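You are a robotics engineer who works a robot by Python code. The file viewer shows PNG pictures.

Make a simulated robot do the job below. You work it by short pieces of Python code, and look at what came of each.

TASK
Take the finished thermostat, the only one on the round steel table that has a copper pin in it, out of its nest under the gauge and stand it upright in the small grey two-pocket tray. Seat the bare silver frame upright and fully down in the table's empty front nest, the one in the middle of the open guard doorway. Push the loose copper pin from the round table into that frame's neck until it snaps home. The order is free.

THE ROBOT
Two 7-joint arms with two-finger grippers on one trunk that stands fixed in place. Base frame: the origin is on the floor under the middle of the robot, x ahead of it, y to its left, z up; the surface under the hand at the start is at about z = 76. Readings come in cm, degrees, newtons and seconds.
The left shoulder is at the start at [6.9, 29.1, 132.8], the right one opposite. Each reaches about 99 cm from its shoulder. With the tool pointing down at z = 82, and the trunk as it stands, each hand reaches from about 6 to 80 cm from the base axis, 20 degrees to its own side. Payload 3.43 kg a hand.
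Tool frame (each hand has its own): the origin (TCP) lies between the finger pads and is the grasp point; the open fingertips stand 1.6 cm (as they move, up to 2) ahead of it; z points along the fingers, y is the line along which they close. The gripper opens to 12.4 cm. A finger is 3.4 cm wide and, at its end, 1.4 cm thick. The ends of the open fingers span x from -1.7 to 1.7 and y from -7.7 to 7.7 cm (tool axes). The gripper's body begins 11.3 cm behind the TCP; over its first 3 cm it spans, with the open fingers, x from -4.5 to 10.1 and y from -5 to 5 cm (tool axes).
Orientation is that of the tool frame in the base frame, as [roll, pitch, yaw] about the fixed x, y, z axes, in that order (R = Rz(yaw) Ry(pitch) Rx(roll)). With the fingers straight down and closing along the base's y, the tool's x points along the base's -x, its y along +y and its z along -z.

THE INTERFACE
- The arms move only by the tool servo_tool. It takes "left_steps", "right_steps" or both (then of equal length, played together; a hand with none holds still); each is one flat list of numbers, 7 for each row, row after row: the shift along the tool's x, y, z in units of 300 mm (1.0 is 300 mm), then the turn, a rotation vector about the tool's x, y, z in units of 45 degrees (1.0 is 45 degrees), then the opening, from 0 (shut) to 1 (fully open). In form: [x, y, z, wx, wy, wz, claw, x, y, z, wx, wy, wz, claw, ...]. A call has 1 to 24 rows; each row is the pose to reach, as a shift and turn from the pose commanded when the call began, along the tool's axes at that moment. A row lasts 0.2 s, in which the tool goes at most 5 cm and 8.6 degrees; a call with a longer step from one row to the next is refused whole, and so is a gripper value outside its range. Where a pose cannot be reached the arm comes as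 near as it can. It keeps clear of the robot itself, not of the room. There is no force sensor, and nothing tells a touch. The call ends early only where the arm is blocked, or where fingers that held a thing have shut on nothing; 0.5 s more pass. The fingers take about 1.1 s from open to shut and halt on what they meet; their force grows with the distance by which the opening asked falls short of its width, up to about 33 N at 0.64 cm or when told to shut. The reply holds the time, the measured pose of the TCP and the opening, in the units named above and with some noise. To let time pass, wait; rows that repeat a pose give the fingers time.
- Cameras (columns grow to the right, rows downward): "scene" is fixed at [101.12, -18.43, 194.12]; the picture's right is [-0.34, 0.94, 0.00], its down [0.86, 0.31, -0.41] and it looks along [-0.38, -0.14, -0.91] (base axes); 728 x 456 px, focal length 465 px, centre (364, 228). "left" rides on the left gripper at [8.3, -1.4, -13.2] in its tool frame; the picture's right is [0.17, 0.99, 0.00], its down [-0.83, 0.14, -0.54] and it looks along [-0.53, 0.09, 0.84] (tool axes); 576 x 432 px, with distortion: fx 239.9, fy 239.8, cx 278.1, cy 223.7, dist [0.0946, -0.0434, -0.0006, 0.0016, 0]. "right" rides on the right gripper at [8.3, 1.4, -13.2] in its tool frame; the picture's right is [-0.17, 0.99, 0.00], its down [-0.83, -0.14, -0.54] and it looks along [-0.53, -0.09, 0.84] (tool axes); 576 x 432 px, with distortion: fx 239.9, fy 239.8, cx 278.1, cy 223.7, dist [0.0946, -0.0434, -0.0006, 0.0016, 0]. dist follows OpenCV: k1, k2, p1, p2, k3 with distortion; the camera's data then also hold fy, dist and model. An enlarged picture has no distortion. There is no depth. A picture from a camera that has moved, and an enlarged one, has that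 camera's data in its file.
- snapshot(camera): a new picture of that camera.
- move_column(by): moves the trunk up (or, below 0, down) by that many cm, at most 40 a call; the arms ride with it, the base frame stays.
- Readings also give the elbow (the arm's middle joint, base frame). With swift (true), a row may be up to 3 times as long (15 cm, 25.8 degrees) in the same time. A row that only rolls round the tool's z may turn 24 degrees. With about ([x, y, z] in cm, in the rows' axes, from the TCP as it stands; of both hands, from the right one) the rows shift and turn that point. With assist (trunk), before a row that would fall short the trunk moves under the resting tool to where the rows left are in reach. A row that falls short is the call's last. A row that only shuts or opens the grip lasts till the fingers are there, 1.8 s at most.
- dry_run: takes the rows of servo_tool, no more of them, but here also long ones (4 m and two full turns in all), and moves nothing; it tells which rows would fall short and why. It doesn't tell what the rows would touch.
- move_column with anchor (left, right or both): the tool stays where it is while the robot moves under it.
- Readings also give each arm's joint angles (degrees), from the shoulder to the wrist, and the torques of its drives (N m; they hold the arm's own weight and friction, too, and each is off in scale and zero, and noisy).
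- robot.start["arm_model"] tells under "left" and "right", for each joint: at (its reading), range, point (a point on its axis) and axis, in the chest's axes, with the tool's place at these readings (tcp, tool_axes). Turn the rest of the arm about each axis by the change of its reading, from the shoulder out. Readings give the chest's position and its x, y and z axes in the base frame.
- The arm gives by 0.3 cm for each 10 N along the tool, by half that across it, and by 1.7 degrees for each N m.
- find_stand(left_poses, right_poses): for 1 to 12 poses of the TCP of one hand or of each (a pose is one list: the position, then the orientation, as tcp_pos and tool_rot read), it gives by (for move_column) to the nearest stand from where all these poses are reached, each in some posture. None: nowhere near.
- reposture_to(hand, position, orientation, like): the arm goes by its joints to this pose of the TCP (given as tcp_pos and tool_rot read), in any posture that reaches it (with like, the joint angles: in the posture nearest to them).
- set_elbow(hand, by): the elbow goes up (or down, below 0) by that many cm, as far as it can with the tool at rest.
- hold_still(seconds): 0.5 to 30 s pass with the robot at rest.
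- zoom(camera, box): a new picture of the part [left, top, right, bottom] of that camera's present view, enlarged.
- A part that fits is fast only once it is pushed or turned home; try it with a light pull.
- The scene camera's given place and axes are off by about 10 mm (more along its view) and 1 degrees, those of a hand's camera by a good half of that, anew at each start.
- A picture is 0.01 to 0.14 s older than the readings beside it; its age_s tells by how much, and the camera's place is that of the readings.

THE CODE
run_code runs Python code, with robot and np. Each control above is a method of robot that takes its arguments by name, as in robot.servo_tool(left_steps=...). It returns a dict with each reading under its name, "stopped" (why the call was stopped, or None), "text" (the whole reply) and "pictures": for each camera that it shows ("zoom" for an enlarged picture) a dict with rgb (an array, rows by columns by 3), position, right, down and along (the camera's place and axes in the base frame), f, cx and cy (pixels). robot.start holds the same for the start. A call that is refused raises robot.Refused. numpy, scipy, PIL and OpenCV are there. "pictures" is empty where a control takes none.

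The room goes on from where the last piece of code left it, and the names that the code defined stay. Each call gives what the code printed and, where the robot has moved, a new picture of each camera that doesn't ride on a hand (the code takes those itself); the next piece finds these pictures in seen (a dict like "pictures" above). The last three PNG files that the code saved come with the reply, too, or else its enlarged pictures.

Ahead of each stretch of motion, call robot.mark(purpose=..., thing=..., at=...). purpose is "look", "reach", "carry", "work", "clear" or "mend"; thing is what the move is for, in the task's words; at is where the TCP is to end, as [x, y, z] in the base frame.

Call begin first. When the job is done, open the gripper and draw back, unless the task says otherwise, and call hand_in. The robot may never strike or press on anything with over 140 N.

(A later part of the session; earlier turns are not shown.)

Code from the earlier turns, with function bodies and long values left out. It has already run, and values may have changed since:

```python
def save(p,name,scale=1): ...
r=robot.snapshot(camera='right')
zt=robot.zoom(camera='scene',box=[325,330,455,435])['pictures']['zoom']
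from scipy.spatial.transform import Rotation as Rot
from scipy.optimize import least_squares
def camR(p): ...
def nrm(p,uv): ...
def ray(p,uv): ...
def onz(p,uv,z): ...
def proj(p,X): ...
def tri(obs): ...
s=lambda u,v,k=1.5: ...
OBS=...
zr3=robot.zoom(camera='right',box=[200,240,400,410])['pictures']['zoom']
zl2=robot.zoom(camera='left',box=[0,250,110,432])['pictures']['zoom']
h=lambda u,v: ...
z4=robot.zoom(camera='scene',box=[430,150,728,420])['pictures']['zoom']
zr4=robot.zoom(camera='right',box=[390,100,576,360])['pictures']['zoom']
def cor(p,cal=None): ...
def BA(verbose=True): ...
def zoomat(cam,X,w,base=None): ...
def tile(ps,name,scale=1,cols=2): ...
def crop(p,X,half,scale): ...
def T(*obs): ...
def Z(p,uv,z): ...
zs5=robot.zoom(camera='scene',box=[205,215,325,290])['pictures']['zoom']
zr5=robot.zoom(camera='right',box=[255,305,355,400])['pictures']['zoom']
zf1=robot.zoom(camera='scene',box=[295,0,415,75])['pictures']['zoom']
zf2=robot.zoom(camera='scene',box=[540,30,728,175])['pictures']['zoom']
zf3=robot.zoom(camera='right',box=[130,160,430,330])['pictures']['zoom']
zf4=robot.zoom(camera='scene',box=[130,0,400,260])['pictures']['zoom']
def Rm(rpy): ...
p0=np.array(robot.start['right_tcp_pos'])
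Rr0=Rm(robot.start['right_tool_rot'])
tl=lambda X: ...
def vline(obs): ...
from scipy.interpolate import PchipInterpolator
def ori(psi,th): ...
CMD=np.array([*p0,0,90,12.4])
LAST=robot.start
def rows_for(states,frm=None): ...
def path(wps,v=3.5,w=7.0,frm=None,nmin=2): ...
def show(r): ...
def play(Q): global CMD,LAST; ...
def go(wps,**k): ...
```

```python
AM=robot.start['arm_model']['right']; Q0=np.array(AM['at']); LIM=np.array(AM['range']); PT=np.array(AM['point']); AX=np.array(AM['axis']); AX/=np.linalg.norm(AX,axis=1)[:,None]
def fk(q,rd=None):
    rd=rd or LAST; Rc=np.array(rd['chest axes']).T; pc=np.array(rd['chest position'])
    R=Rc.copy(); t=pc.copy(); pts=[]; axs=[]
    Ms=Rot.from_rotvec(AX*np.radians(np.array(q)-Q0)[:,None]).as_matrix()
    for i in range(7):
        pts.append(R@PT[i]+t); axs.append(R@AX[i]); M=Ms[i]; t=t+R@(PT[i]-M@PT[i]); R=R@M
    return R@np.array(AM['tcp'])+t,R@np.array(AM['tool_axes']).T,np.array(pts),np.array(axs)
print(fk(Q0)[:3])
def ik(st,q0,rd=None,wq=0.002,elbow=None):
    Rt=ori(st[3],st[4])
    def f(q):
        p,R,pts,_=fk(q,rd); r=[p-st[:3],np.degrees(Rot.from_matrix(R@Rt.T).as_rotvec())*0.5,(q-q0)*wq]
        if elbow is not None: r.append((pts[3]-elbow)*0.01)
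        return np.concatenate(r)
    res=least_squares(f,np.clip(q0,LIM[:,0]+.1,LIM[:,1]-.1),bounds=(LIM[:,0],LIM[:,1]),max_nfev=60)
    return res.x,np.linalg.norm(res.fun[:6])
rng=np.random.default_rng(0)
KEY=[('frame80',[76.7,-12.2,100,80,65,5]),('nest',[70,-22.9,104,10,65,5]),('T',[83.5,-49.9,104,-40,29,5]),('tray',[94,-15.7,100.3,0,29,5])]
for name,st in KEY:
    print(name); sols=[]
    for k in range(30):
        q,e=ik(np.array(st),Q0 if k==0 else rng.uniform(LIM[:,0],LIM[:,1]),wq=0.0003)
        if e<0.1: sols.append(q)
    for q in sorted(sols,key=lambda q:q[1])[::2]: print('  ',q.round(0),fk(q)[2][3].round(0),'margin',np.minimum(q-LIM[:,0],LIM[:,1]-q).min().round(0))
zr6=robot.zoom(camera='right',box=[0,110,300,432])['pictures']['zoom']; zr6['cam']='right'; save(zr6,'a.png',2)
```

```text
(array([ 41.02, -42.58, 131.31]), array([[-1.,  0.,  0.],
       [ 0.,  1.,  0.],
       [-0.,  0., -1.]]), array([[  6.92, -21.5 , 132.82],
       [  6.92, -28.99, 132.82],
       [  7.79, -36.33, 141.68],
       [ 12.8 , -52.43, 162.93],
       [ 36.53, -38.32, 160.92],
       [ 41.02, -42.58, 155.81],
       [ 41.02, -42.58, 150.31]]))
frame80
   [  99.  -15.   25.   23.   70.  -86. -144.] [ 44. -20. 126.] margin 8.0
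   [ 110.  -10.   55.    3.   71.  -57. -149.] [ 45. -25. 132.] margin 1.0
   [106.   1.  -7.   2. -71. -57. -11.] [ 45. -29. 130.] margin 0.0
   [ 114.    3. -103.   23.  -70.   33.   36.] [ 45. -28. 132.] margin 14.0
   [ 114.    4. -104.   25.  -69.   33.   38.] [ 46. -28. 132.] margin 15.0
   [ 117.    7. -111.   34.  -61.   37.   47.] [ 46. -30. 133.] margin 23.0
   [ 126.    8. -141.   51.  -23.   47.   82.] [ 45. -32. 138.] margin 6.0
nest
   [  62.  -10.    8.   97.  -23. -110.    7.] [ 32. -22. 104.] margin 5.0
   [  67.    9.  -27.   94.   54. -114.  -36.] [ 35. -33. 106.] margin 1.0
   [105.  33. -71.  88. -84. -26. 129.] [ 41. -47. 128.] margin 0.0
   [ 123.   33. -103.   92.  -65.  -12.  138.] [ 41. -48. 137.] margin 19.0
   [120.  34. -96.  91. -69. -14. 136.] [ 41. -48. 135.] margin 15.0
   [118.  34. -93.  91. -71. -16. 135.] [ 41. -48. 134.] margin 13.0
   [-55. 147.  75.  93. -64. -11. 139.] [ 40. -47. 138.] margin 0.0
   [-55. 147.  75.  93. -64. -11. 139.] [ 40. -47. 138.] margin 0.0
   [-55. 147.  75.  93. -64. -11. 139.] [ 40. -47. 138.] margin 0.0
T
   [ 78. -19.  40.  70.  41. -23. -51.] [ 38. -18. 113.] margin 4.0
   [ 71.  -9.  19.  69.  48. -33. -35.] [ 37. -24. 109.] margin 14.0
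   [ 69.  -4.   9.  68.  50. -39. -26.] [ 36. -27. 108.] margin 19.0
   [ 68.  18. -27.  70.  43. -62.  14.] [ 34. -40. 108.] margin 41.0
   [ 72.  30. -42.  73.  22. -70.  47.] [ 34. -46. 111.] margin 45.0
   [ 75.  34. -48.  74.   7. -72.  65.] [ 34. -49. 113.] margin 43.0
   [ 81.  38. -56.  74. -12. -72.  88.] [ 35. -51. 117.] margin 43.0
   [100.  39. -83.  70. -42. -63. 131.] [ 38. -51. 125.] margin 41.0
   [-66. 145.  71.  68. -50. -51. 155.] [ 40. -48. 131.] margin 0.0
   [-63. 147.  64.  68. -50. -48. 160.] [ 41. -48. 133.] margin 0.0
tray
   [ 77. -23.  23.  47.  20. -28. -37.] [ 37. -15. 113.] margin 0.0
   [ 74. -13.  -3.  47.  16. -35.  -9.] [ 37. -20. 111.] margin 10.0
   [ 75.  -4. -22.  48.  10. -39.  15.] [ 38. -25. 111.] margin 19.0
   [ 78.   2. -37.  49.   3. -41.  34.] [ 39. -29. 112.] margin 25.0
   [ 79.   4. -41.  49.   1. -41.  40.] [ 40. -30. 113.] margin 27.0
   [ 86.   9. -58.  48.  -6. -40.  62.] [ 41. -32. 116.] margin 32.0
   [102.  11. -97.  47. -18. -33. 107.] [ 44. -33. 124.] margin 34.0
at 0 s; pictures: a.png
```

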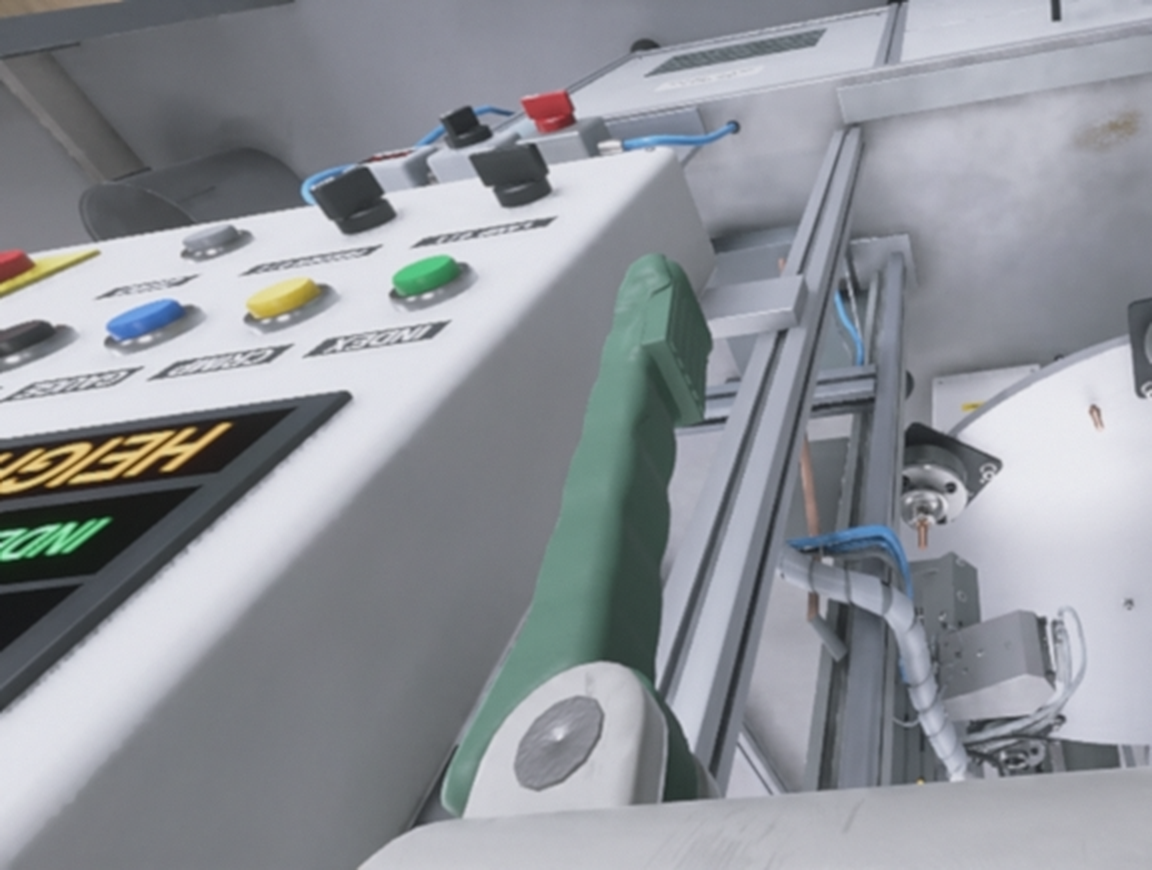

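```python
def onax(p,uv,ax,val):
    o,d=ray(cor(p),uv); return o+d*(val-o[ax])/d[ax]
for x in (50,52,54): print(x,onax(zr6,h(716,255),0,x),onax(zf4,h(780,478),0,x),onax(zf4,h(180,275),0,x))
for z in (98,102,106): print(z,Z(zr6,h(668,150),z),Z(zr6,h(0,238),z))
print('bracket',T((zf4,h(855,450)),(zr6,h(797,305))))
for z in (95,100,105): print('left col edge',Z(zl2,h(0,125),z),Z(zl2,h(165,0),z))
for uv in [(500,330),(525,330),(555,330),(605,330),(640,330)]:
    print(uv,vline([(zl2,h(80,63)),(zf4,h(*uv))]),vline([(zf3,h(538,600)),(zf4,h(*uv))]),vline([(zf3,h(450,600)),(zf4,h(*uv))]))
```

```text
50 [ 50.   -57.62 107.63] [ 50.   -58.8  105.75] [  50.   -104.41  106.58]
52 [ 52.   -59.52 103.38] [ 52.   -57.25 109.2 ] [  52.   -101.11  110.  ]
54 [ 54.   -61.41  99.13] [ 54.   -55.71 112.66] [ 54.   -97.81 113.42]
98 [ 45.54 -62.45  98.  ] [  43.48 -117.5    98.  ]
102 [ 44.43 -60.62 102.  ] [  42.54 -110.96  102.  ]
106 [ 43.32 -58.79 106.  ] [  41.61 -104.42  106.  ]
bracket (array([ 51.09, -51.72, 113.58]), array([0.17, 0.17]))
left col edge [ 85.34 -64.34  95.  ] [ 75.82 -52.82  95.  ]
left col edge [ 78.87 -55.56 100.  ] [ 70.56 -45.51 100.  ]
left col edge [ 72.4  -46.78 105.  ] [ 65.3  -38.19 105.  ]
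(500, 330) [ 74.21 -49.91] [ 74.11 -50.03] [ 70.42 -54.18]
(525, 330) [ 73.75 -49.29] [ 73.24 -49.84] [ 69.53 -53.88]
(555, 330) [ 73.2  -48.52] [ 72.15 -49.61] [ 68.42 -53.49]
(605, 330) [ 72.26 -47.23] [ 70.22 -49.19] [ 66.46 -52.82]
(640, 330) [ 71.58 -46.31] [ 68.76 -48.88] [ 65.   -52.31]
at 0 s; pictures: none, as the robot has not moved
```

```python
BOX={'panel':([41,-105,106],[52,-58,175]),'post':([51,-54.5,76],[56.5,-50.7,200]),'column':([68,-55,76],[74.2,-49,200]),
'bundle':([63,-52,118],[79,-45.5,129]),'gauge':([75.3,-56,116.3],[86,-37.8,130]),'gaugelow':([80,-56,108.5],[86,-44.8,118]),
'green':([58,-9.3,118.4],[66,20,127]),'green2':([64,-5,118.4],[90,20,140]),'gpost':([57.5,-8,76],[63,-3,119]),'lpost':([45,3,76],[57,10,200]),
'lhand':([30,-2,119],[50,15,152]),'deck':([45,-100,0],[150,50,79])}
def bdist(X,b):
    lo,hi=np.array(b[0]),np.array(b[1]); return np.linalg.norm(np.maximum(0,np.maximum(lo-X,X-hi)),axis=-1)
def spheres(q,w=12.4):
    p,R,pts,_=fk(q); S=[]
    for a,b,r_ in((pts[1],pts[3],6.5),(pts[3],pts[4],5.5),(pts[4],pts[5],5.5)):
        for u in np.linspace(0,1,6): S.append([*(a+u*(b-a)),r_])
    for x,y,z,r_ in[(0,0,-19,4),(0,0,-13.5,5.2),(8,1.4,-14,3),(0,w/2+.7,0,1.9),(0,-w/2-.7,0,1.9),(0,w/4+2.5,-6,2),(0,-w/4-2.5,-6,2)]: S.append([*(p+R@[x,y,z]),r_])
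    return np.array(S),p
def clear(q,w=12.4):
    S,p=spheres(q,w); d={k:(bdist(S[:,:3],b)-S[:,3]).min() for k,b in BOX.items()}; k=min(d,key=d.get); return d[k],k,p
def jpath(qa,qb,n=21):
    C=[clear(qa+u*(qb-qa)) for u in np.linspace(0,1,n)]; Pp=np.array([c[2] for c in C]); a,b=Pp[0],Pp[-1]
    t=np.clip((Pp-a)@(b-a)/((b-a)@(b-a)),0,1); dev=np.linalg.norm(Pp-a-t[:,None]*(b-a),axis=1).max()
    m=min(C,key=lambda c:c[0]); return m[0],m[1],dev,min(a[2],b[2])-Pp[:,2].min()
out=[]
for x in (40,48,56,64):
  for y in (-30,-22,-15):
    for z in (116,126,136):
      for psi,th in((0,80),(40,80),(70,70)):
        for q1 in (140,165):
            st=np.array([x,y,z,psi,th,12.4]); q,e=ik(st,np.array([q1,30,-110,100,-60,30,120-psi]))
            if e<0.1: out.append((*jpath(Q0,q),st[:5],q.round(0)))
out.sort(key=lambda o:-o[0])
for o in out[:25]: print('%.1f %s dev %.1f sink %.1f'%o[:4],o[4],o[5])
print(len(out),clear(Q0))
```

```text
2.9 panel dev 12.6 sink 0.7 [ 40. -30. 116.  40.  80.] [ 158.   57. -109.  141.  -76.   22.  135.]
2.6 panel dev 12.4 sink 0.6 [ 40. -30. 116.  40.  80.] [ 167.   55. -121.  141.  -69.   22.  135.]
2.5 panel dev 13.1 sink 0.1 [ 40. -30. 116.  70.  70.] [ 154.   69. -106.  139.  -72.   24.   96.]
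2.5 panel dev 11.5 sink 0.0 [ 40. -22. 116.  70.  70.] [ 153.   56. -106.  141.  -63.   19.  112.]
2.4 panel dev 13.1 sink 0.1 [ 40. -30. 116.  70.  70.] [ 164.   67. -119.  139.  -67.   24.   96.]
2.2 panel dev 11.4 sink 0.0 [ 40. -22. 116.  70.  70.] [ 161.   54. -117.  141.  -57.   19.  112.]
2.1 panel dev 10.7 sink 2.9 [ 40. -30. 126.  70.  70.] [ 164.   65. -100.  132.  -80.   39.   96.]
2.0 panel dev 10.7 sink 3.0 [ 40. -30. 126.  70.  70.] [ 170.   64. -107.  132.  -76.   39.   96.]
1.9 panel dev 10.5 sink 3.7 [ 40. -30. 126.  40.  80.] [ 168.   55. -103.  133.  -83.   37.  130.]
1.9 panel dev 11.1 sink 0.1 [ 40. -22. 116.  40.  80.] [ 156.   43. -107.  141.  -69.   20.  150.]
1.8 panel dev 10.4 sink 3.7 [ 40. -30. 126.  40.  80.] [ 170.   54. -105.  133.  -82.   37.  130.]
1.8 panel dev 8.7 sink 2.2 [ 40. -22. 126.  70.  70.] [162.  54. -98. 134. -70.  36. 112.]
1.6 panel dev 8.7 sink 2.1 [ 40. -22. 126.  70.  70.] [ 170.   53. -109.  134.  -63.   36.  112.]
1.5 panel dev 10.8 sink 0.1 [ 40. -22. 116.  40.  80.] [ 163.   41. -116.  141.  -61.   20.  150.]
1.4 panel dev 10.7 sink 0.0 [ 40. -15. 116.  70.  70.] [ 150.   43. -103.  140.  -59.   15.  123.]
1.2 panel dev 10.3 sink 0.0 [ 40. -15. 116.  70.  70.] [ 157.   42. -112.  140.  -52.   15.  123.]
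1.1 panel dev 8.6 sink 2.7 [ 40. -22. 126.  40.  80.] [ 166.   43. -100.  133.  -75.   36.  145.]
1.0 panel dev 8.4 sink 2.5 [ 40. -22. 126.  40.  80.] [ 170.   43. -106.  133.  -71.   37.  145.]
1.0 panel dev 7.5 sink 1.8 [ 40. -15. 126.  70.  70.] [159.  44. -95. 133. -64.  32. 123.]
0.8 panel dev 7.4 sink 1.5 [ 40. -15. 126.  70.  70.] [ 166.   43. -104.  134.  -57.   33.  123.]
0.8 panel dev 10.3 sink 0.0 [ 40. -15. 116.  40.  80.] [ 154.   31. -103.  138.  -66.   19.  159.]
0.5 panel dev 9.8 sink 0.0 [ 40. -15. 116.  40.  80.] [ 160.   30. -111.  138.  -59.   19.  159.]
0.1 panel dev 7.5 sink 2.0 [ 40. -15. 126.  40.  80.] [163.  33. -96. 130. -72.  35. 154.]
-0.1 panel dev 8.0 sink 3.1 [ 40. -22. 136.  70.  70.] [169.  50. -93. 122. -79.  48. 105.]
-0.1 panel dev 8.0 sink 3.1 [ 40. -22. 136.  70.  70.] [170.  50. -94. 122. -79.  48. 105.]
168 (np.float64(6.621989207000004), 'panel', array([ 41.02, -42.58, 131.31]))
at 0 s; pictures: none, as the robot has not moved
```

```python
As=[];Bs=[]
for x in (30,34,38):
  for y in (-38,-30,-24):
    for z in (116,122,128):
      for psi,th in((0,90),(30,90),(30,75)):
        st=np.array([x,y,z,psi,th,12.4]); q,e=ik(st,Q0)
        if e<0.1: As.append((st,q))
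for x in (40,45,50,55):
  for y in (-30,-23):
    for z in (116,124):
      for psi,th in((40,80),(70,70)):
        st=np.array([x,y,z,psi,th,12.4]); q,e=ik(st,np.array([150,30,-110,100,-60,30,120-psi]))
        if e<0.1: Bs.append((st,q))
print(len(As),len(Bs))
out=[]
import time;t0=time.time()
for a,qa in As:
    for b,qb in Bs:
        L=np.linalg.norm(a[:3]-p0)+np.linalg.norm(a[:3]-b[:3])+np.linalg.norm(b[:3]-[76,-16,108])
        out.append((*jpath(qa,qb,9),L,a[:5],qa.round(0),b[:5],qb.round(0)))
print(time.time()-t0)
out.sort(key=lambda o:-(min(o[0],10)-0.25*o[4]))
for o in out[:30]: print('%.1f %s dev %.1f sink %.1f L %.0f'%o[:5],*o[5:])
```

```text
33 32
2.8930702209472656
8.8 panel dev 4.3 sink 0.7 L 61 [ 38. -38. 122.  30.  75.] [ 26. 120.  26. 141. -65.  30. 129.] [ 40. -30. 116.  40.  80.] [ 162.   56. -114.  141.  -73.   22.  135.]
9.5 panel dev 4.2 sink 0.0 L 64 [ 34. -38. 128.  30.  75.] [ 38. 121.  29. 141. -71.  43. 129.] [ 40. -30. 116.  40.  80.] [ 162.   56. -114.  141.  -73.   22.  135.]
8.8 panel dev 3.7 sink 1.1 L 62 [ 34. -38. 128.  30.  75.] [ 38. 121.  29. 141. -71.  43. 129.] [ 40. -30. 124.  40.  80.] [ 170.   55. -108.  135.  -79.   35.  132.]
8.0 panel dev 8.5 sink 1.0 L 60 [ 38. -30. 128.  30.  75.] [ 22. 132.  39. 139. -56.  39. 145.] [ 40. -30. 124.  40.  80.] [ 170.   55. -108.  135.  -79.   35.  132.]
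8.1 panel dev 3.4 sink 0.1 L 61 [ 38. -38. 122.  30.  75.] [ 26. 120.  26. 141. -65.  30. 129.] [ 40. -30. 116.  70.  70.] [ 158.   68. -111.  139.  -70.   24.   96.]
8.4 panel dev 7.3 sink 0.0 L 62 [ 38. -30. 128.  30.  75.] [ 22. 132.  39. 139. -56.  39. 145.] [ 40. -23. 124.  70.  70.] [ 164.   56. -104.  136.  -67.   34.  111.]
8.9 panel dev 12.4 sink 0.0 L 64 [ 38. -24. 128.  30.  75.] [ 17. 140.  47. 139. -49.  38. 157.] [ 40. -23. 124.  70.  70.] [ 164.   56. -104.  136.  -67.   34.  111.]
9.1 panel dev 9.2 sink 0.5 L 65 [ 34. -30. 122.  30.  90.] [ 13. 140.  40. 142. -55.  41. 149.] [ 40. -30. 116.  40.  80.] [ 162.   56. -114.  141.  -73.   22.  135.]
8.8 panel dev 5.1 sink 2.2 L 64 [ 38. -38. 116.  30.  75.] [ 26. 135.   2. 144. -39.  18. 129.] [ 40. -30. 116.  40.  80.] [ 162.   56. -114.  141.  -73.   22.  135.]
8.1 panel dev 4.5 sink 1.7 L 61 [ 38. -38. 122.  30.  75.] [ 26. 120.  26. 141. -65.  30. 129.] [ 40. -30. 124.  40.  80.] [ 170.   55. -108.  135.  -79.   35.  132.]
9.2 panel dev 2.1 sink 0.0 L 66 [ 34. -38. 128.  30.  75.] [ 38. 121.  29. 141. -71.  43. 129.] [ 40. -23. 124.  70.  70.] [ 164.   56. -104.  136.  -67.   34.  111.]
8.1 panel dev 2.8 sink 0.4 L 62 [ 34. -38. 128.  30.  75.] [ 38. 121.  29. 141. -71.  43. 129.] [ 40. -30. 124.  70.  70.] [ 166.   66. -106.  134.  -76.   36.   96.]
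8.9 panel dev 7.5 sink 0.0 L 65 [ 38. -30. 128.  30.  75.] [ 22. 132.  39. 139. -56.  39. 145.] [ 40. -23. 116.  70.  70.] [ 156.   57. -110.  141.  -62.   20.  110.]
9.1 panel dev 8.1 sink 0.0 L 66 [ 34. -30. 122.  30.  90.] [ 13. 140.  40. 142. -55.  41. 149.] [ 40. -23. 116.  70.  70.] [ 156.   57. -110.  141.  -62.   20.  110.]
8.6 panel dev 3.7 sink 0.0 L 64 [ 34. -38. 128.  30.  75.] [ 38. 121.  29. 141. -71.  43. 129.] [ 40. -30. 116.  70.  70.] [ 158.   68. -111.  139.  -70.   24.   96.]
8.7 panel dev 2.3 sink 0.0 L 65 [ 38. -38. 122.  30.  75.] [ 26. 120.  26. 141. -65.  30. 129.] [ 40. -23. 116.  70.  70.] [ 156.   57. -110.  141.  -62.   20.  110.]
6.9 panel dev 4.0 sink 1.4 L 57 [ 38. -38. 128.  30.  75.] [ 31. 124.  28. 135. -67.  40. 127.] [ 40. -30. 124.  40.  80.] [ 170.   55. -108.  135.  -79.   35.  132.]
8.8 panel dev 8.6 sink 0.0 L 65 [ 38. -30. 128.  30.  75.] [ 22. 132.  39. 139. -56.  39. 145.] [ 40. -30. 116.  40.  80.] [ 162.   56. -114.  141.  -73.   22.  135.]
8.4 panel dev 4.4 sink 0.9 L 64 [ 34. -38. 122.   0.  90.] [ 20. 131.  29. 140. -66.  41. 161.] [ 40. -30. 116.  40.  80.] [ 162.   56. -114.  141.  -73.   22.  135.]
8.4 panel dev 4.4 sink 0.9 L 64 [ 34. -38. 122.  30.  90.] [ 20. 131.  29. 140. -66.  41. 131.] [ 40. -30. 116.  40.  80.] [ 162.   56. -114.  141.  -73.   22.  135.]
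9.2 panel dev 4.7 sink 2.6 L 67 [ 34. -38. 116.   0.  90.] [ 13. 129.  26. 144. -62.  29. 164.] [ 40. -30. 116.  40.  80.] [ 162.   56. -114.  141.  -73.   22.  135.]
9.2 panel dev 4.7 sink 2.6 L 67 [ 34. -38. 116.  30.  90.] [ 13. 129.  27. 144. -62.  29. 134.] [ 40. -30. 116.  40.  80.] [ 162.   56. -114.  141.  -73.   22.  135.]
7.5 panel dev 5.1 sink 0.1 L 60 [ 38. -38. 128.  30.  75.] [ 31. 124.  28. 135. -67.  40. 127.] [ 40. -30. 116.  40.  80.] [ 162.   56. -114.  141.  -73.   22.  135.]
7.3 panel dev 9.2 sink 0.3 L 60 [ 38. -30. 128.  30.  75.] [ 22. 132.  39. 139. -56.  39. 145.] [ 40. -30. 124.  70.  70.] [ 166.   66. -106.  134.  -76.   36.   96.]
7.7 panel dev 12.6 sink 1.4 L 62 [ 38. -30. 116.  30.  90.] [  1. 142.  38. 139. -53.  29. 147.] [ 40. -30. 116.  40.  80.] [ 162.   56. -114.  141.  -73.   22.  135.]
9.0 panel dev 3.1 sink 0.0 L 67 [ 34. -38. 128.  30.  75.] [ 38. 121.  29. 141. -71.  43. 129.] [ 40. -23. 116.  70.  70.] [ 156.   57. -110.  141.  -62.   20.  110.]
6.8 panel dev 4.8 sink 1.1 L 58 [ 38. -38. 122.  30.  75.] [ 26. 120.  26. 141. -65.  30. 129.] [ 45. -30. 116.  40.  80.] [ 158.   53. -115.  131.  -73.   20.  128.]
9.6 panel dev 6.5 sink 0.0 L 70 [ 30. -30. 128.  30.  90.] [ 25. 138.  43. 142. -57.  55. 149.] [ 40. -23. 124.  70.  70.] [ 164.   56. -104.  136.  -67.   34.  111.]
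7.5 panel dev 6.8 sink 0.1 L 62 [ 38. -30. 128.  30.  75.] [ 22. 132.  39. 139. -56.  39. 145.] [ 40. -23. 124.  40.  80.] [ 167.   45. -105.  136.  -72.   34.  145.]
9.1 panel dev 13.8 sink 0.0 L 68 [ 34. -24. 122.  30.  90.] [  8. 147.  48. 141. -48.  41. 161.] [ 40. -23. 116.  70.  70.] [ 156.   57. -110.  141.  -62.   20.  110.]
at 0 s; pictures: none, as the robot has not moved
```

```python
A=np.array([37,-34,127,25,78,9.]); B=np.array([40,-25,121,55,76,9.])
qa,e=ik(A,Q0); qb,e2=ik(B,np.array([163,50,-112,138,-66,28,125.])); print(qa,e,qb,e2,jpath(qa,qb))
print(robot.dry_run(right_steps=rows_for(path([A])))['text'])
def sim(Q,q,pr=True):
    for st in Q:
        q,e=ik(st,q); c=clear(q,st[5])
        if pr: print(st.round(0),q.round(0),'el',fk(q)[2][3].round(0),'%.1f %s e%.2f'%(c[0],c[1],e))
    return q
q=sim(path([[56,-20,116,50,72,5],[72,-18,110,70,70,5]],frm=B),qb)
```

```text
[ 25.12 130.06  34.68 138.8  -61.64  40.12 142.44] 0.00044888222261642725 [ 166.63   52.51 -110.61  138.9   -67.43   28.81  126.02] 4.930059803231397e-05 (np.float64(8.588086636365462), 'panel', np.float64(4.805649983758819), np.float64(0.17463415529493886))
every row is in reach
[ 41. -25. 121.  54.  76.   9.] [ 166.   52. -111.  138.  -67.   27.  126.] el [ 24. -57. 152.] 10.1 panel e0.00
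[ 43. -24. 120.  53.  75.   8.] [ 163.   50. -112.  135.  -66.   25.  126.] el [ 26. -56. 152.] 8.9 panel e0.00
[ 46. -23. 119.  51.  74.   7.] [ 160.   47. -113.  131.  -65.   22.  126.] el [ 28. -55. 152.] 7.2 panel e0.00
[ 49. -22. 118.  50.  74.   6.] [ 158.   44. -114.  126.  -63.   20.  124.] el [ 29. -54. 152.] 5.8 panel e0.00
[ 52. -21. 117.  50.  73.   5.] [ 155.   42. -115.  121.  -62.   18.  122.] el [ 31. -53. 151.] 4.8 panel e0.00
[ 54. -20. 117.  50.  72.   5.] [ 152.   40. -116.  116.  -60.   17.  119.] el [ 33. -51. 151.] 4.2 panel e0.00
[ 57. -20. 116.  50.  72.   5.] [ 150.   37. -117.  111.  -59.   17.  116.] el [ 34. -50. 150.] 4.0 panel e0.00
[ 60. -19. 115.  52.  71.   5.] [ 147.   35. -118.  105.  -57.   18.  111.] el [ 36. -49. 150.] 4.2 panel e0.00
[ 63. -19. 113.  55.  71.   5.] [ 145.   32. -119.   98.  -55.   20.  105.] el [ 37. -47. 149.] 5.0 panel e0.00
[ 66. -18. 112.  59.  71.   5.] [ 143.   29. -121.   90.  -53.   23.   97.] el [ 38. -45. 148.] 6.4 panel e0.00
[ 69. -18. 111.  64.  70.   5.] [ 141.   25. -123.   81.  -50.   28.   89.] el [ 40. -43. 147.] 6.9 post e0.00
[ 71. -18. 110.  68.  70.   5.] [ 139.   22. -125.   74.  -49.   33.   83.] el [ 41. -41. 146.] 7.3 post e0.00
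[ 72. -18. 110.  70.  70.   5.] [ 138.   21. -126.   71.  -48.   35.   80.] el [ 42. -40. 146.] 7.6 post e0.00
at 0 s; pictures: scene
```

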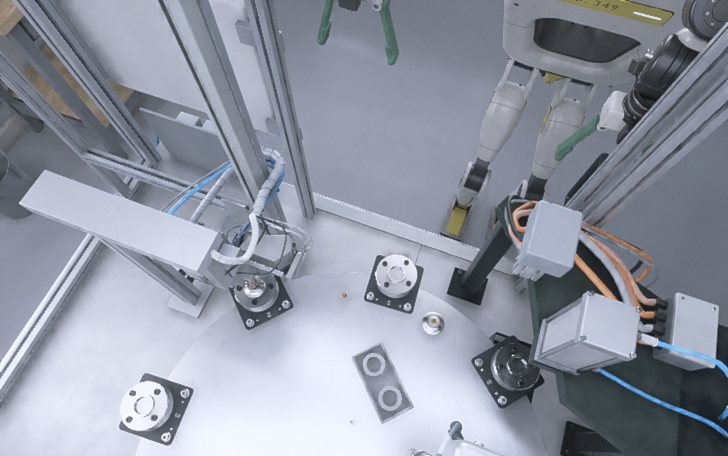

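```python
A=np.array([37,-33,127,22,82,7.]); B=np.array([40,-22,121,45,80,7.])
qa,e=ik(A,Q0); qb,e2=ik(B,np.array([163,45,-112,138,-66,28,135.])); print(qa,e,qb,e2,jpath(qa,qb))
d=robot.dry_run(right_steps=rows_for(path([A])))['text']; print(d)
assert d.startswith('every') and jpath(qa,qb)[0]>7
robot.mark(purpose='reach',thing='bare silver frame',at=[76.7,-12.2,100.2])
r=go([A])
print(jpath(np.array(r['right_joint angles']),qb))
```

```text
[ 21.49 134.47  36.66 136.93 -60.76  42.59 146.69] 0.0004586841494765904 [ 165.93   43.16 -109.54  137.48  -66.33   29.21  142.35] 0.0001175314458433219 (np.float64(6.56215009778559), 'panel', np.float64(5.660214574495743), np.float64(0.19357508860147732))
every row is in reach
Traceback (most recent call last):
  File "code18", line 5, in <module>
    assert d.startswith('every') and jpath(qa,qb)[0]>7
           ^^^^^^^^^^^^^^^^^^^^^^^^^^^^^^^^^^^^^^^^^^^
AssertionError
at 0 s; pictures: scene
```

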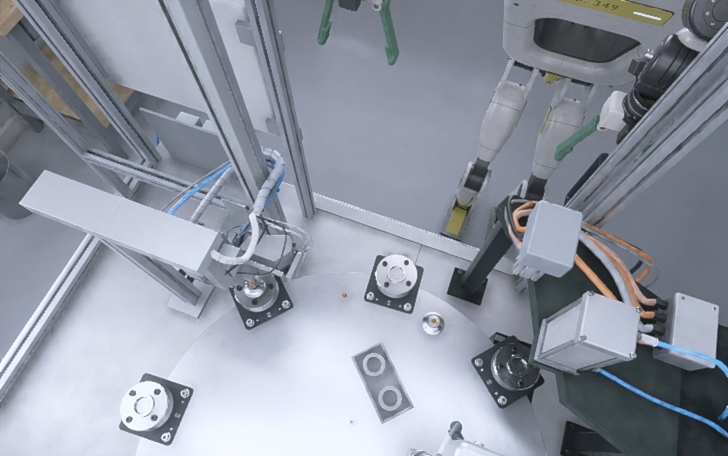

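```python
A=np.array([36,-33,127,22,80,6.]); B=np.array([39.5,-22,121,45,79,6.])
qa,e=ik(A,Q0); qb,e2=ik(B,np.array([163,45,-112,138,-66,28,135.])); print(qa,e,qb,e2,jpath(qa,qb))
d=robot.dry_run(right_steps=rows_for(path([A])))['text']; print(d)
assert d.startswith('every') and jpath(qa,qb)[0]>7
robot.mark(purpose='reach',thing='bare silver frame',at=[76.7,-12.2,100.2])
r=go([A])
print(jpath(np.array(r['right_joint angles']),qb))
def snap(cam):
    p=robot.snapshot(camera=cam)['pictures'][cam]; p['cam']=cam; return p
RA=snap('right'); save(RA,'a.png',2)
```

```text
[ 24.35 132.33  36.58 139.73 -60.59  41.92 148.35] 0.0005134272492932942 [ 166.34   44.18 -109.1   139.04  -65.79   28.68  143.44] 0.0001424954550233261 (np.float64(7.023790076442259), 'panel', np.float64(4.585900991344665), np.float64(0.1288464606323032))
every row is in reach
t 1.5 stopped None tcp [35.97, -32.97, 126.96] err [-0.03  0.03 -0.04] rot err [-0.27 -0.11  0.05] w 6.02
  q [23.5, 132.3, 37.6, 139.7, -61.1, 41.7, 148.6] tau [7.1, 10.14, 5.27, -7.07, 0.15, -0.16, 0.02] elbow [10.1, -56.03, 159.98] chest [5.1, 0.12, 133.65]
(np.float64(7.002637594546108), 'panel', np.float64(4.7458616783079135), np.float64(0.1298446601822434))
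at 2 s; pictures: scene, a.png
```

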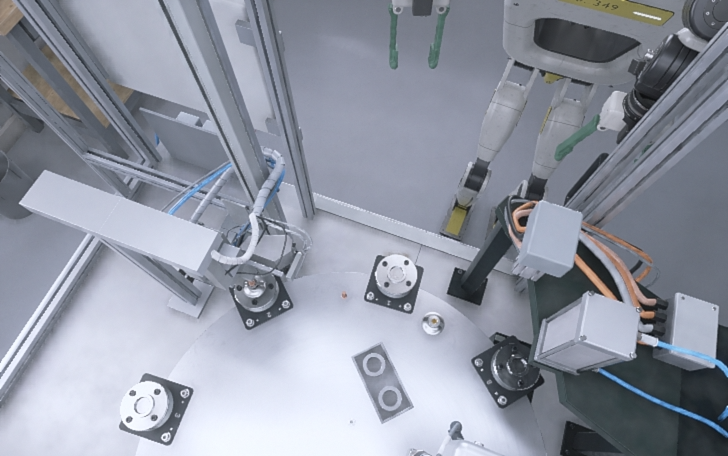

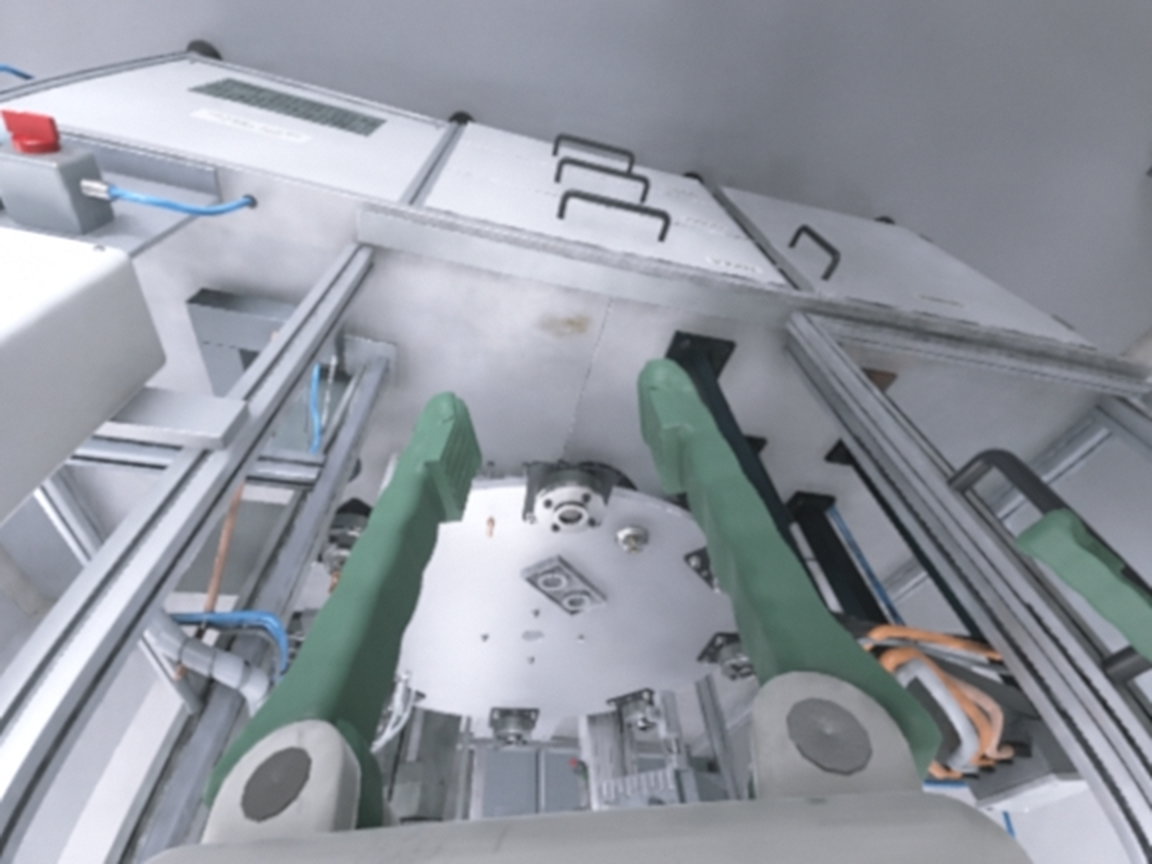

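```python
print('panel corner',T((RA,h(128,252)),(zr6,h(668,150))),T((RA,h(165,360)),(zr6,h(716,255))))
zA=robot.zoom(camera='right',box=[232,228,340,312])['pictures']['zoom']; zA['cam']='right'; save(zA,'a.png',2)
zAs=robot.zoom(camera='scene',box=[360,0,480,75])['pictures']['zoom']; zAs['cam']='scene'; save(zAs,'b.png',2)
zAf=robot.zoom(camera='right',box=[190,165,370,280])['pictures']['zoom']; zAf['cam']='right'; save(zAf,'c.png',2)
rA=r
```

```text
panel corner (array([ 43.56, -58.86, 105.55]), array([0.18, 0.18])) (array([ 49.97, -57.36, 107.92]), array([0.17, 0.17]))
at 2 s; pictures: a.png, b.png, c.png
```

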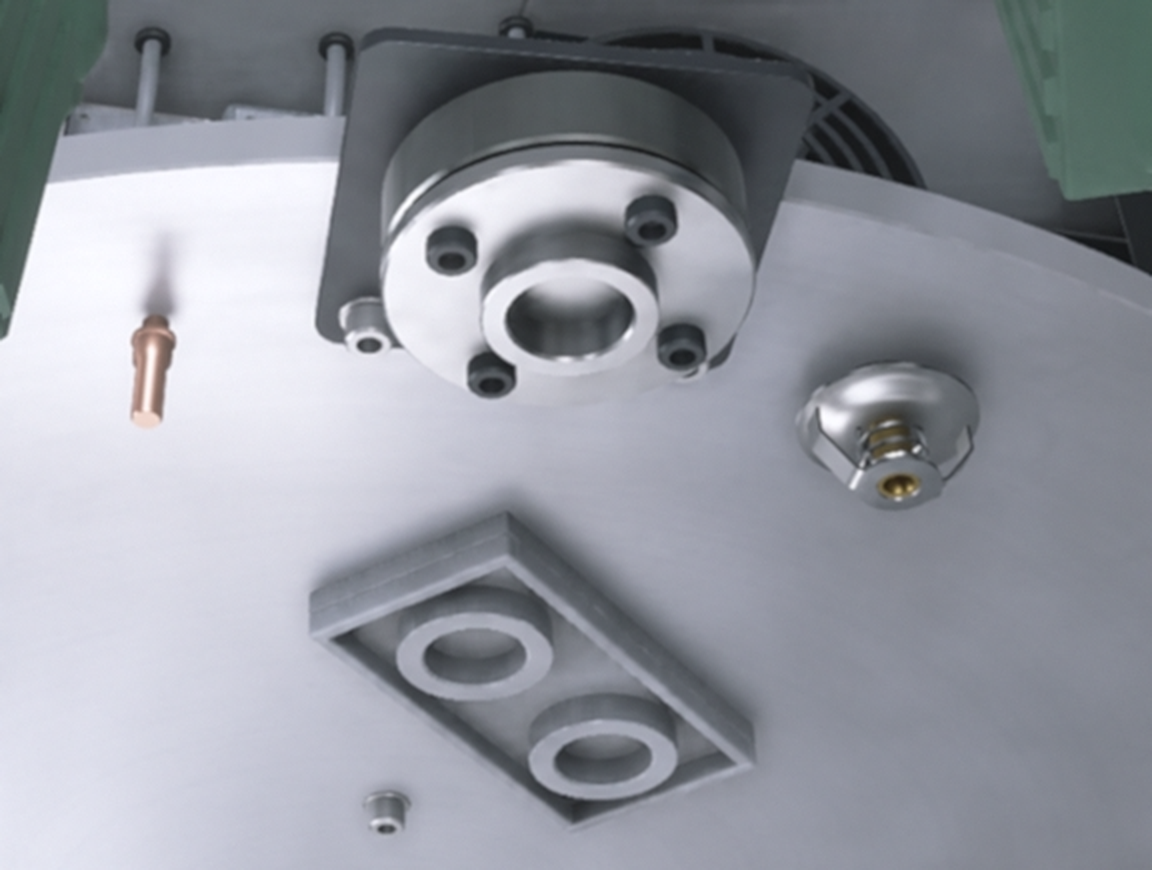

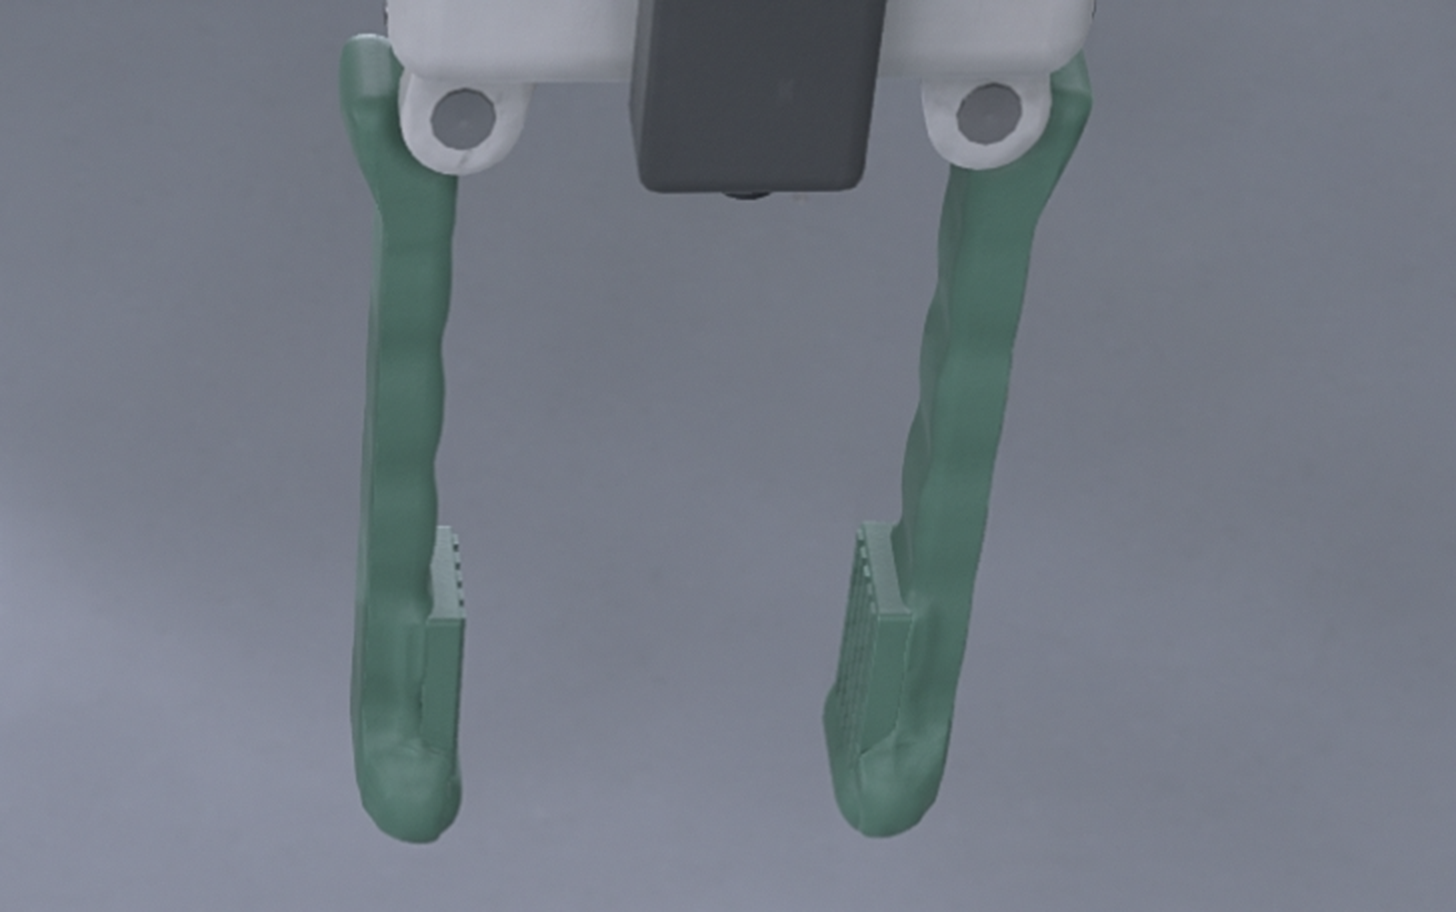

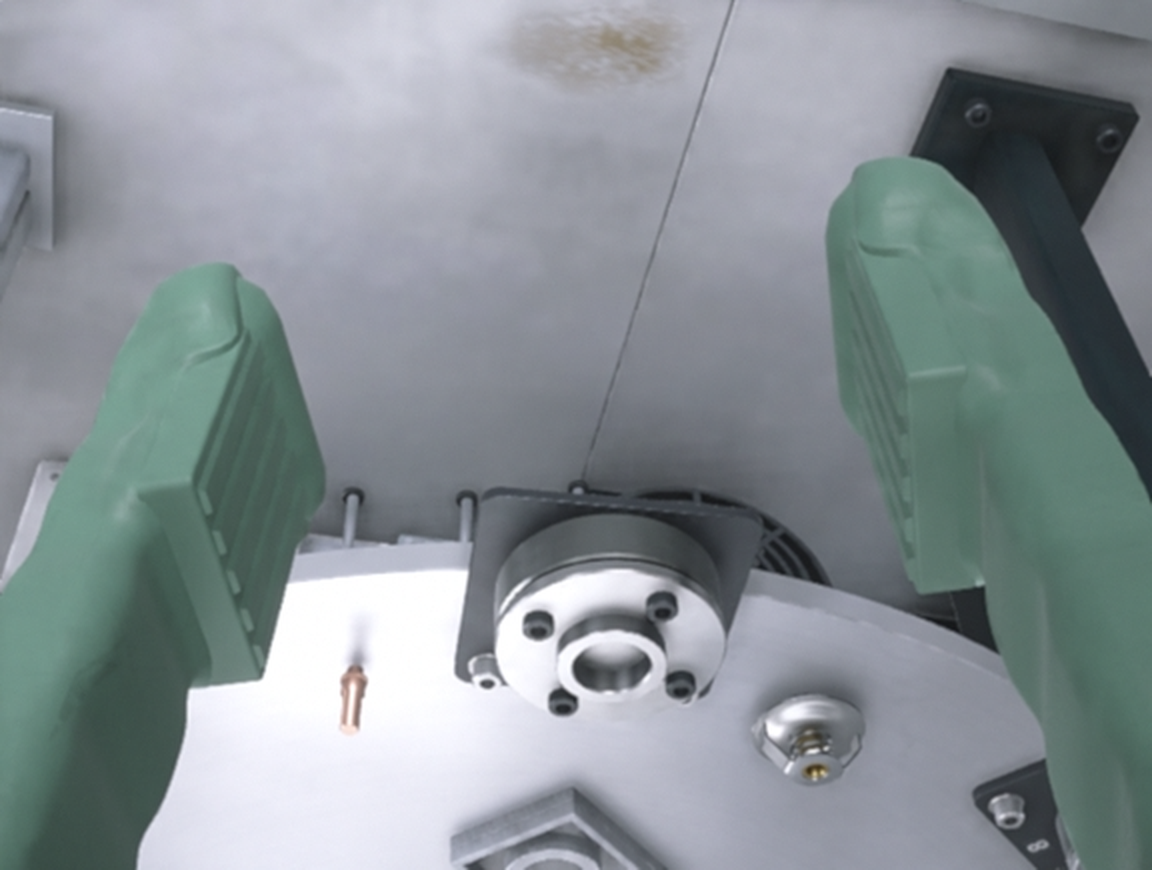

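```python
def plane(p,a,b):
    o,d1=ray(cor(p),a);_,d2=ray(cor(p),b);n=np.cross(d1,d2);n/=np.linalg.norm(n);return n,n@o
n1,c1=plane(zr6,h(660,158),h(0,800)); n2,c2=plane(RA,h(126,256),h(0,342))
print(n1,n2)
for z in (105,120,135,150): print(z,np.linalg.solve([n1[:2],n2[:2]],[c1-n1[2]*z,c2-n2[2]*z]))
for k,uv in {'pintop':(146,419),'n1a':(452,260),'n1b':(653,230),'n1c':(681,357),'n1d':(492,384),'n1ring':(569,316),'n1p1':(369,345),'frametop':(900,486),'tscrew':(386,829)}.items(): OBS[k].append((zA,h(*uv)))
OBS['base1'].append((zAf,h(977,113)))
OBS['tray1']=[(zt,s(494,77)),(zA,h(509,556))]; OBS['tray2']=[(zt,s(295,174)),(zA,h(311,636))]
OBS['pock1']=[(zt,s(442,225)),(zA,h(474,656))]; OBS['pock2']=[(zt,s(546,444)),(zA,h(603,759))]
P=BA()
```

```text
[-0.87 -0.5  -0.01] [-0.78 -0.62  0.01]
105 [ 42.   -56.47]
120 [ 40.62 -54.45]
135 [ 39.23 -52.44]
150 [ 37.85 -50.42]
scene [-0.04  0.06 -0.67 -0.47 -0.27 -1.63] [0.31 0.2  0.25 0.46 0.53 0.72]
left [ 0.06 -0.09  0.32  0.02 -0.51 -0.5 ] [0.18 0.21 0.26 0.34 0.3  0.41]
right [ 0.11  0.09  0.32  0.36 -0.3  -0.7 ] [0.23 0.19 0.22 0.23 0.31 0.31]
pintop [ 76.96 -31.95  99.66] [0.35 0.31 0.4 ] [0.7 0.6 0.6 0.8]
n1a [ 68.09 -25.93 100.84] [0.31 0.29 0.4 ] [0.2 1.2 0.4 0.7]
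n1b [ 66.19 -21.61 100.85] [0.31 0.3  0.4 ] [0.5 0.2 0.8]
n1c [ 70.5  -19.74 100.84] [0.33 0.31 0.4 ] [0.1 0.8 0.9]
n1d [ 72.4  -24.03 100.85] [0.33 0.31 0.4 ] [0.2 0.8 1.1 0.5]
n1ring [ 69.3  -22.84 101.19] [0.32 0.3  0.4 ] [0.5 0.3 0.8]
n2p1 [ 83.18 -42.94  98.  ] [0.38 0.33 0.41] [1.  0.6 0.9]
n2p2 [ 89.42 -48.4   97.99] [0.42 0.36 0.41] [0.6 0.7]
n1p1 [ 75.04 -26.61  97.99] [0.35 0.31 0.41] [0.5 0.3 0.6]
frametop [ 76.05 -12.19  99.85] [0.37 0.35 0.4 ] [0.1 0.5 0.5]
n2s1 [ 81.39 -46.82 100.84] [0.37 0.33 0.4 ] [0.4 1.1 0.3]
n2s2 [ 85.76 -48.46 100.84] [0.39 0.35 0.4 ] [0.5 0.3 0.7]
tray1 [ 83.52 -20.95  97.97] [0.4  0.35 0.42] [0.2 0.4]
tray2 [ 88.55 -25.79  97.91] [0.42 0.36 0.43] [0. 0.]
n3a [110.17 -62.55 100.84] [0.53 0.47 0.4 ] [0.3 0.6]
n3b [108.26 -58.27 100.84] [0.52 0.45 0.4 ] [0.1 0.3]
n3c [112.55 -56.41 100.84] [0.54 0.46 0.4 ] [0.1 0.3]
n3ring [111.34 -59.47 101.21] [0.54 0.47 0.4 ] [0.2 0.6]
n3p1 [106.85 -54.28  97.99] [0.51 0.44 0.41] [0.2 0.4]
n3p2 [115.12 -53.73  97.99] [0.56 0.47 0.41] [0.2 0.9]
n8a [ 75.94   4.46 100.84] [0.41 0.41 0.4 ] [0.2 0.4]
n8b [ 80.26   2.78 100.84] [0.43 0.42 0.4 ] [0.5 0.8]
n8ring [ 78.92   5.8  101.21] [0.43 0.42 0.4 ] [0.7 1.3]
n8p1 [80.37 -0.98 98.  ] [0.43 0.4  0.41] [0.7 1. ]
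n8p2 [85.88  5.19 97.99] [0.47 0.44 0.41] [0.4 0.9]
base1 [55.45 -8.33 78.9 ] [0.31 0.35 0.52] [0.7 0.6 1.  0.5]
hex1 [ 76.53 -41.7  121.7 ] [0.33 0.3  0.39] [0.2 0.4]
hex2 [ 77.26 -40.54 121.76] [0.33 0.3  0.39] [0.2 0.4]
Tpin [ 82.83 -49.83 106.07] [0.4  0.34 0.4 ] [0. 0.]
tscrew [100.05 -21.35  97.31] [0.49 0.4  0.45] [0.2 1.1 1. ]
pock1 [ 88.42 -20.93  98.15] [0.43 0.36 0.43] [0.1 0.2]
pock2 [ 93.35 -15.77  98.19] [0.46 0.39 0.44] [0.1 0.3]
at 2 s; pictures: none, as the robot has not moved
```

```python
rpy=Rot.from_matrix(ori(B[3],B[4])).as_euler('xyz',degrees=True)
r=robot.reposture_to(hand='right',position=[float(v) for v in B[:3]],orientation=[float(v) for v in rpy],like=[float(v) for v in qb])
CMD=B.copy(); LAST=r; show(r); print(r['text'])
RB=snap('right'); save(RB,'a.png',2)
```

```text
Traceback (most recent call last):
  File "code22", line 3, in <module>
    r=robot.reposture_to(hand='right',position=[float(v) for v in B[:3]],orientation=[float(v) for v in rpy],like=[float(v) for v in qb])
Refused: it found no way there; nothing moved
at 2 s; pictures: scene
```

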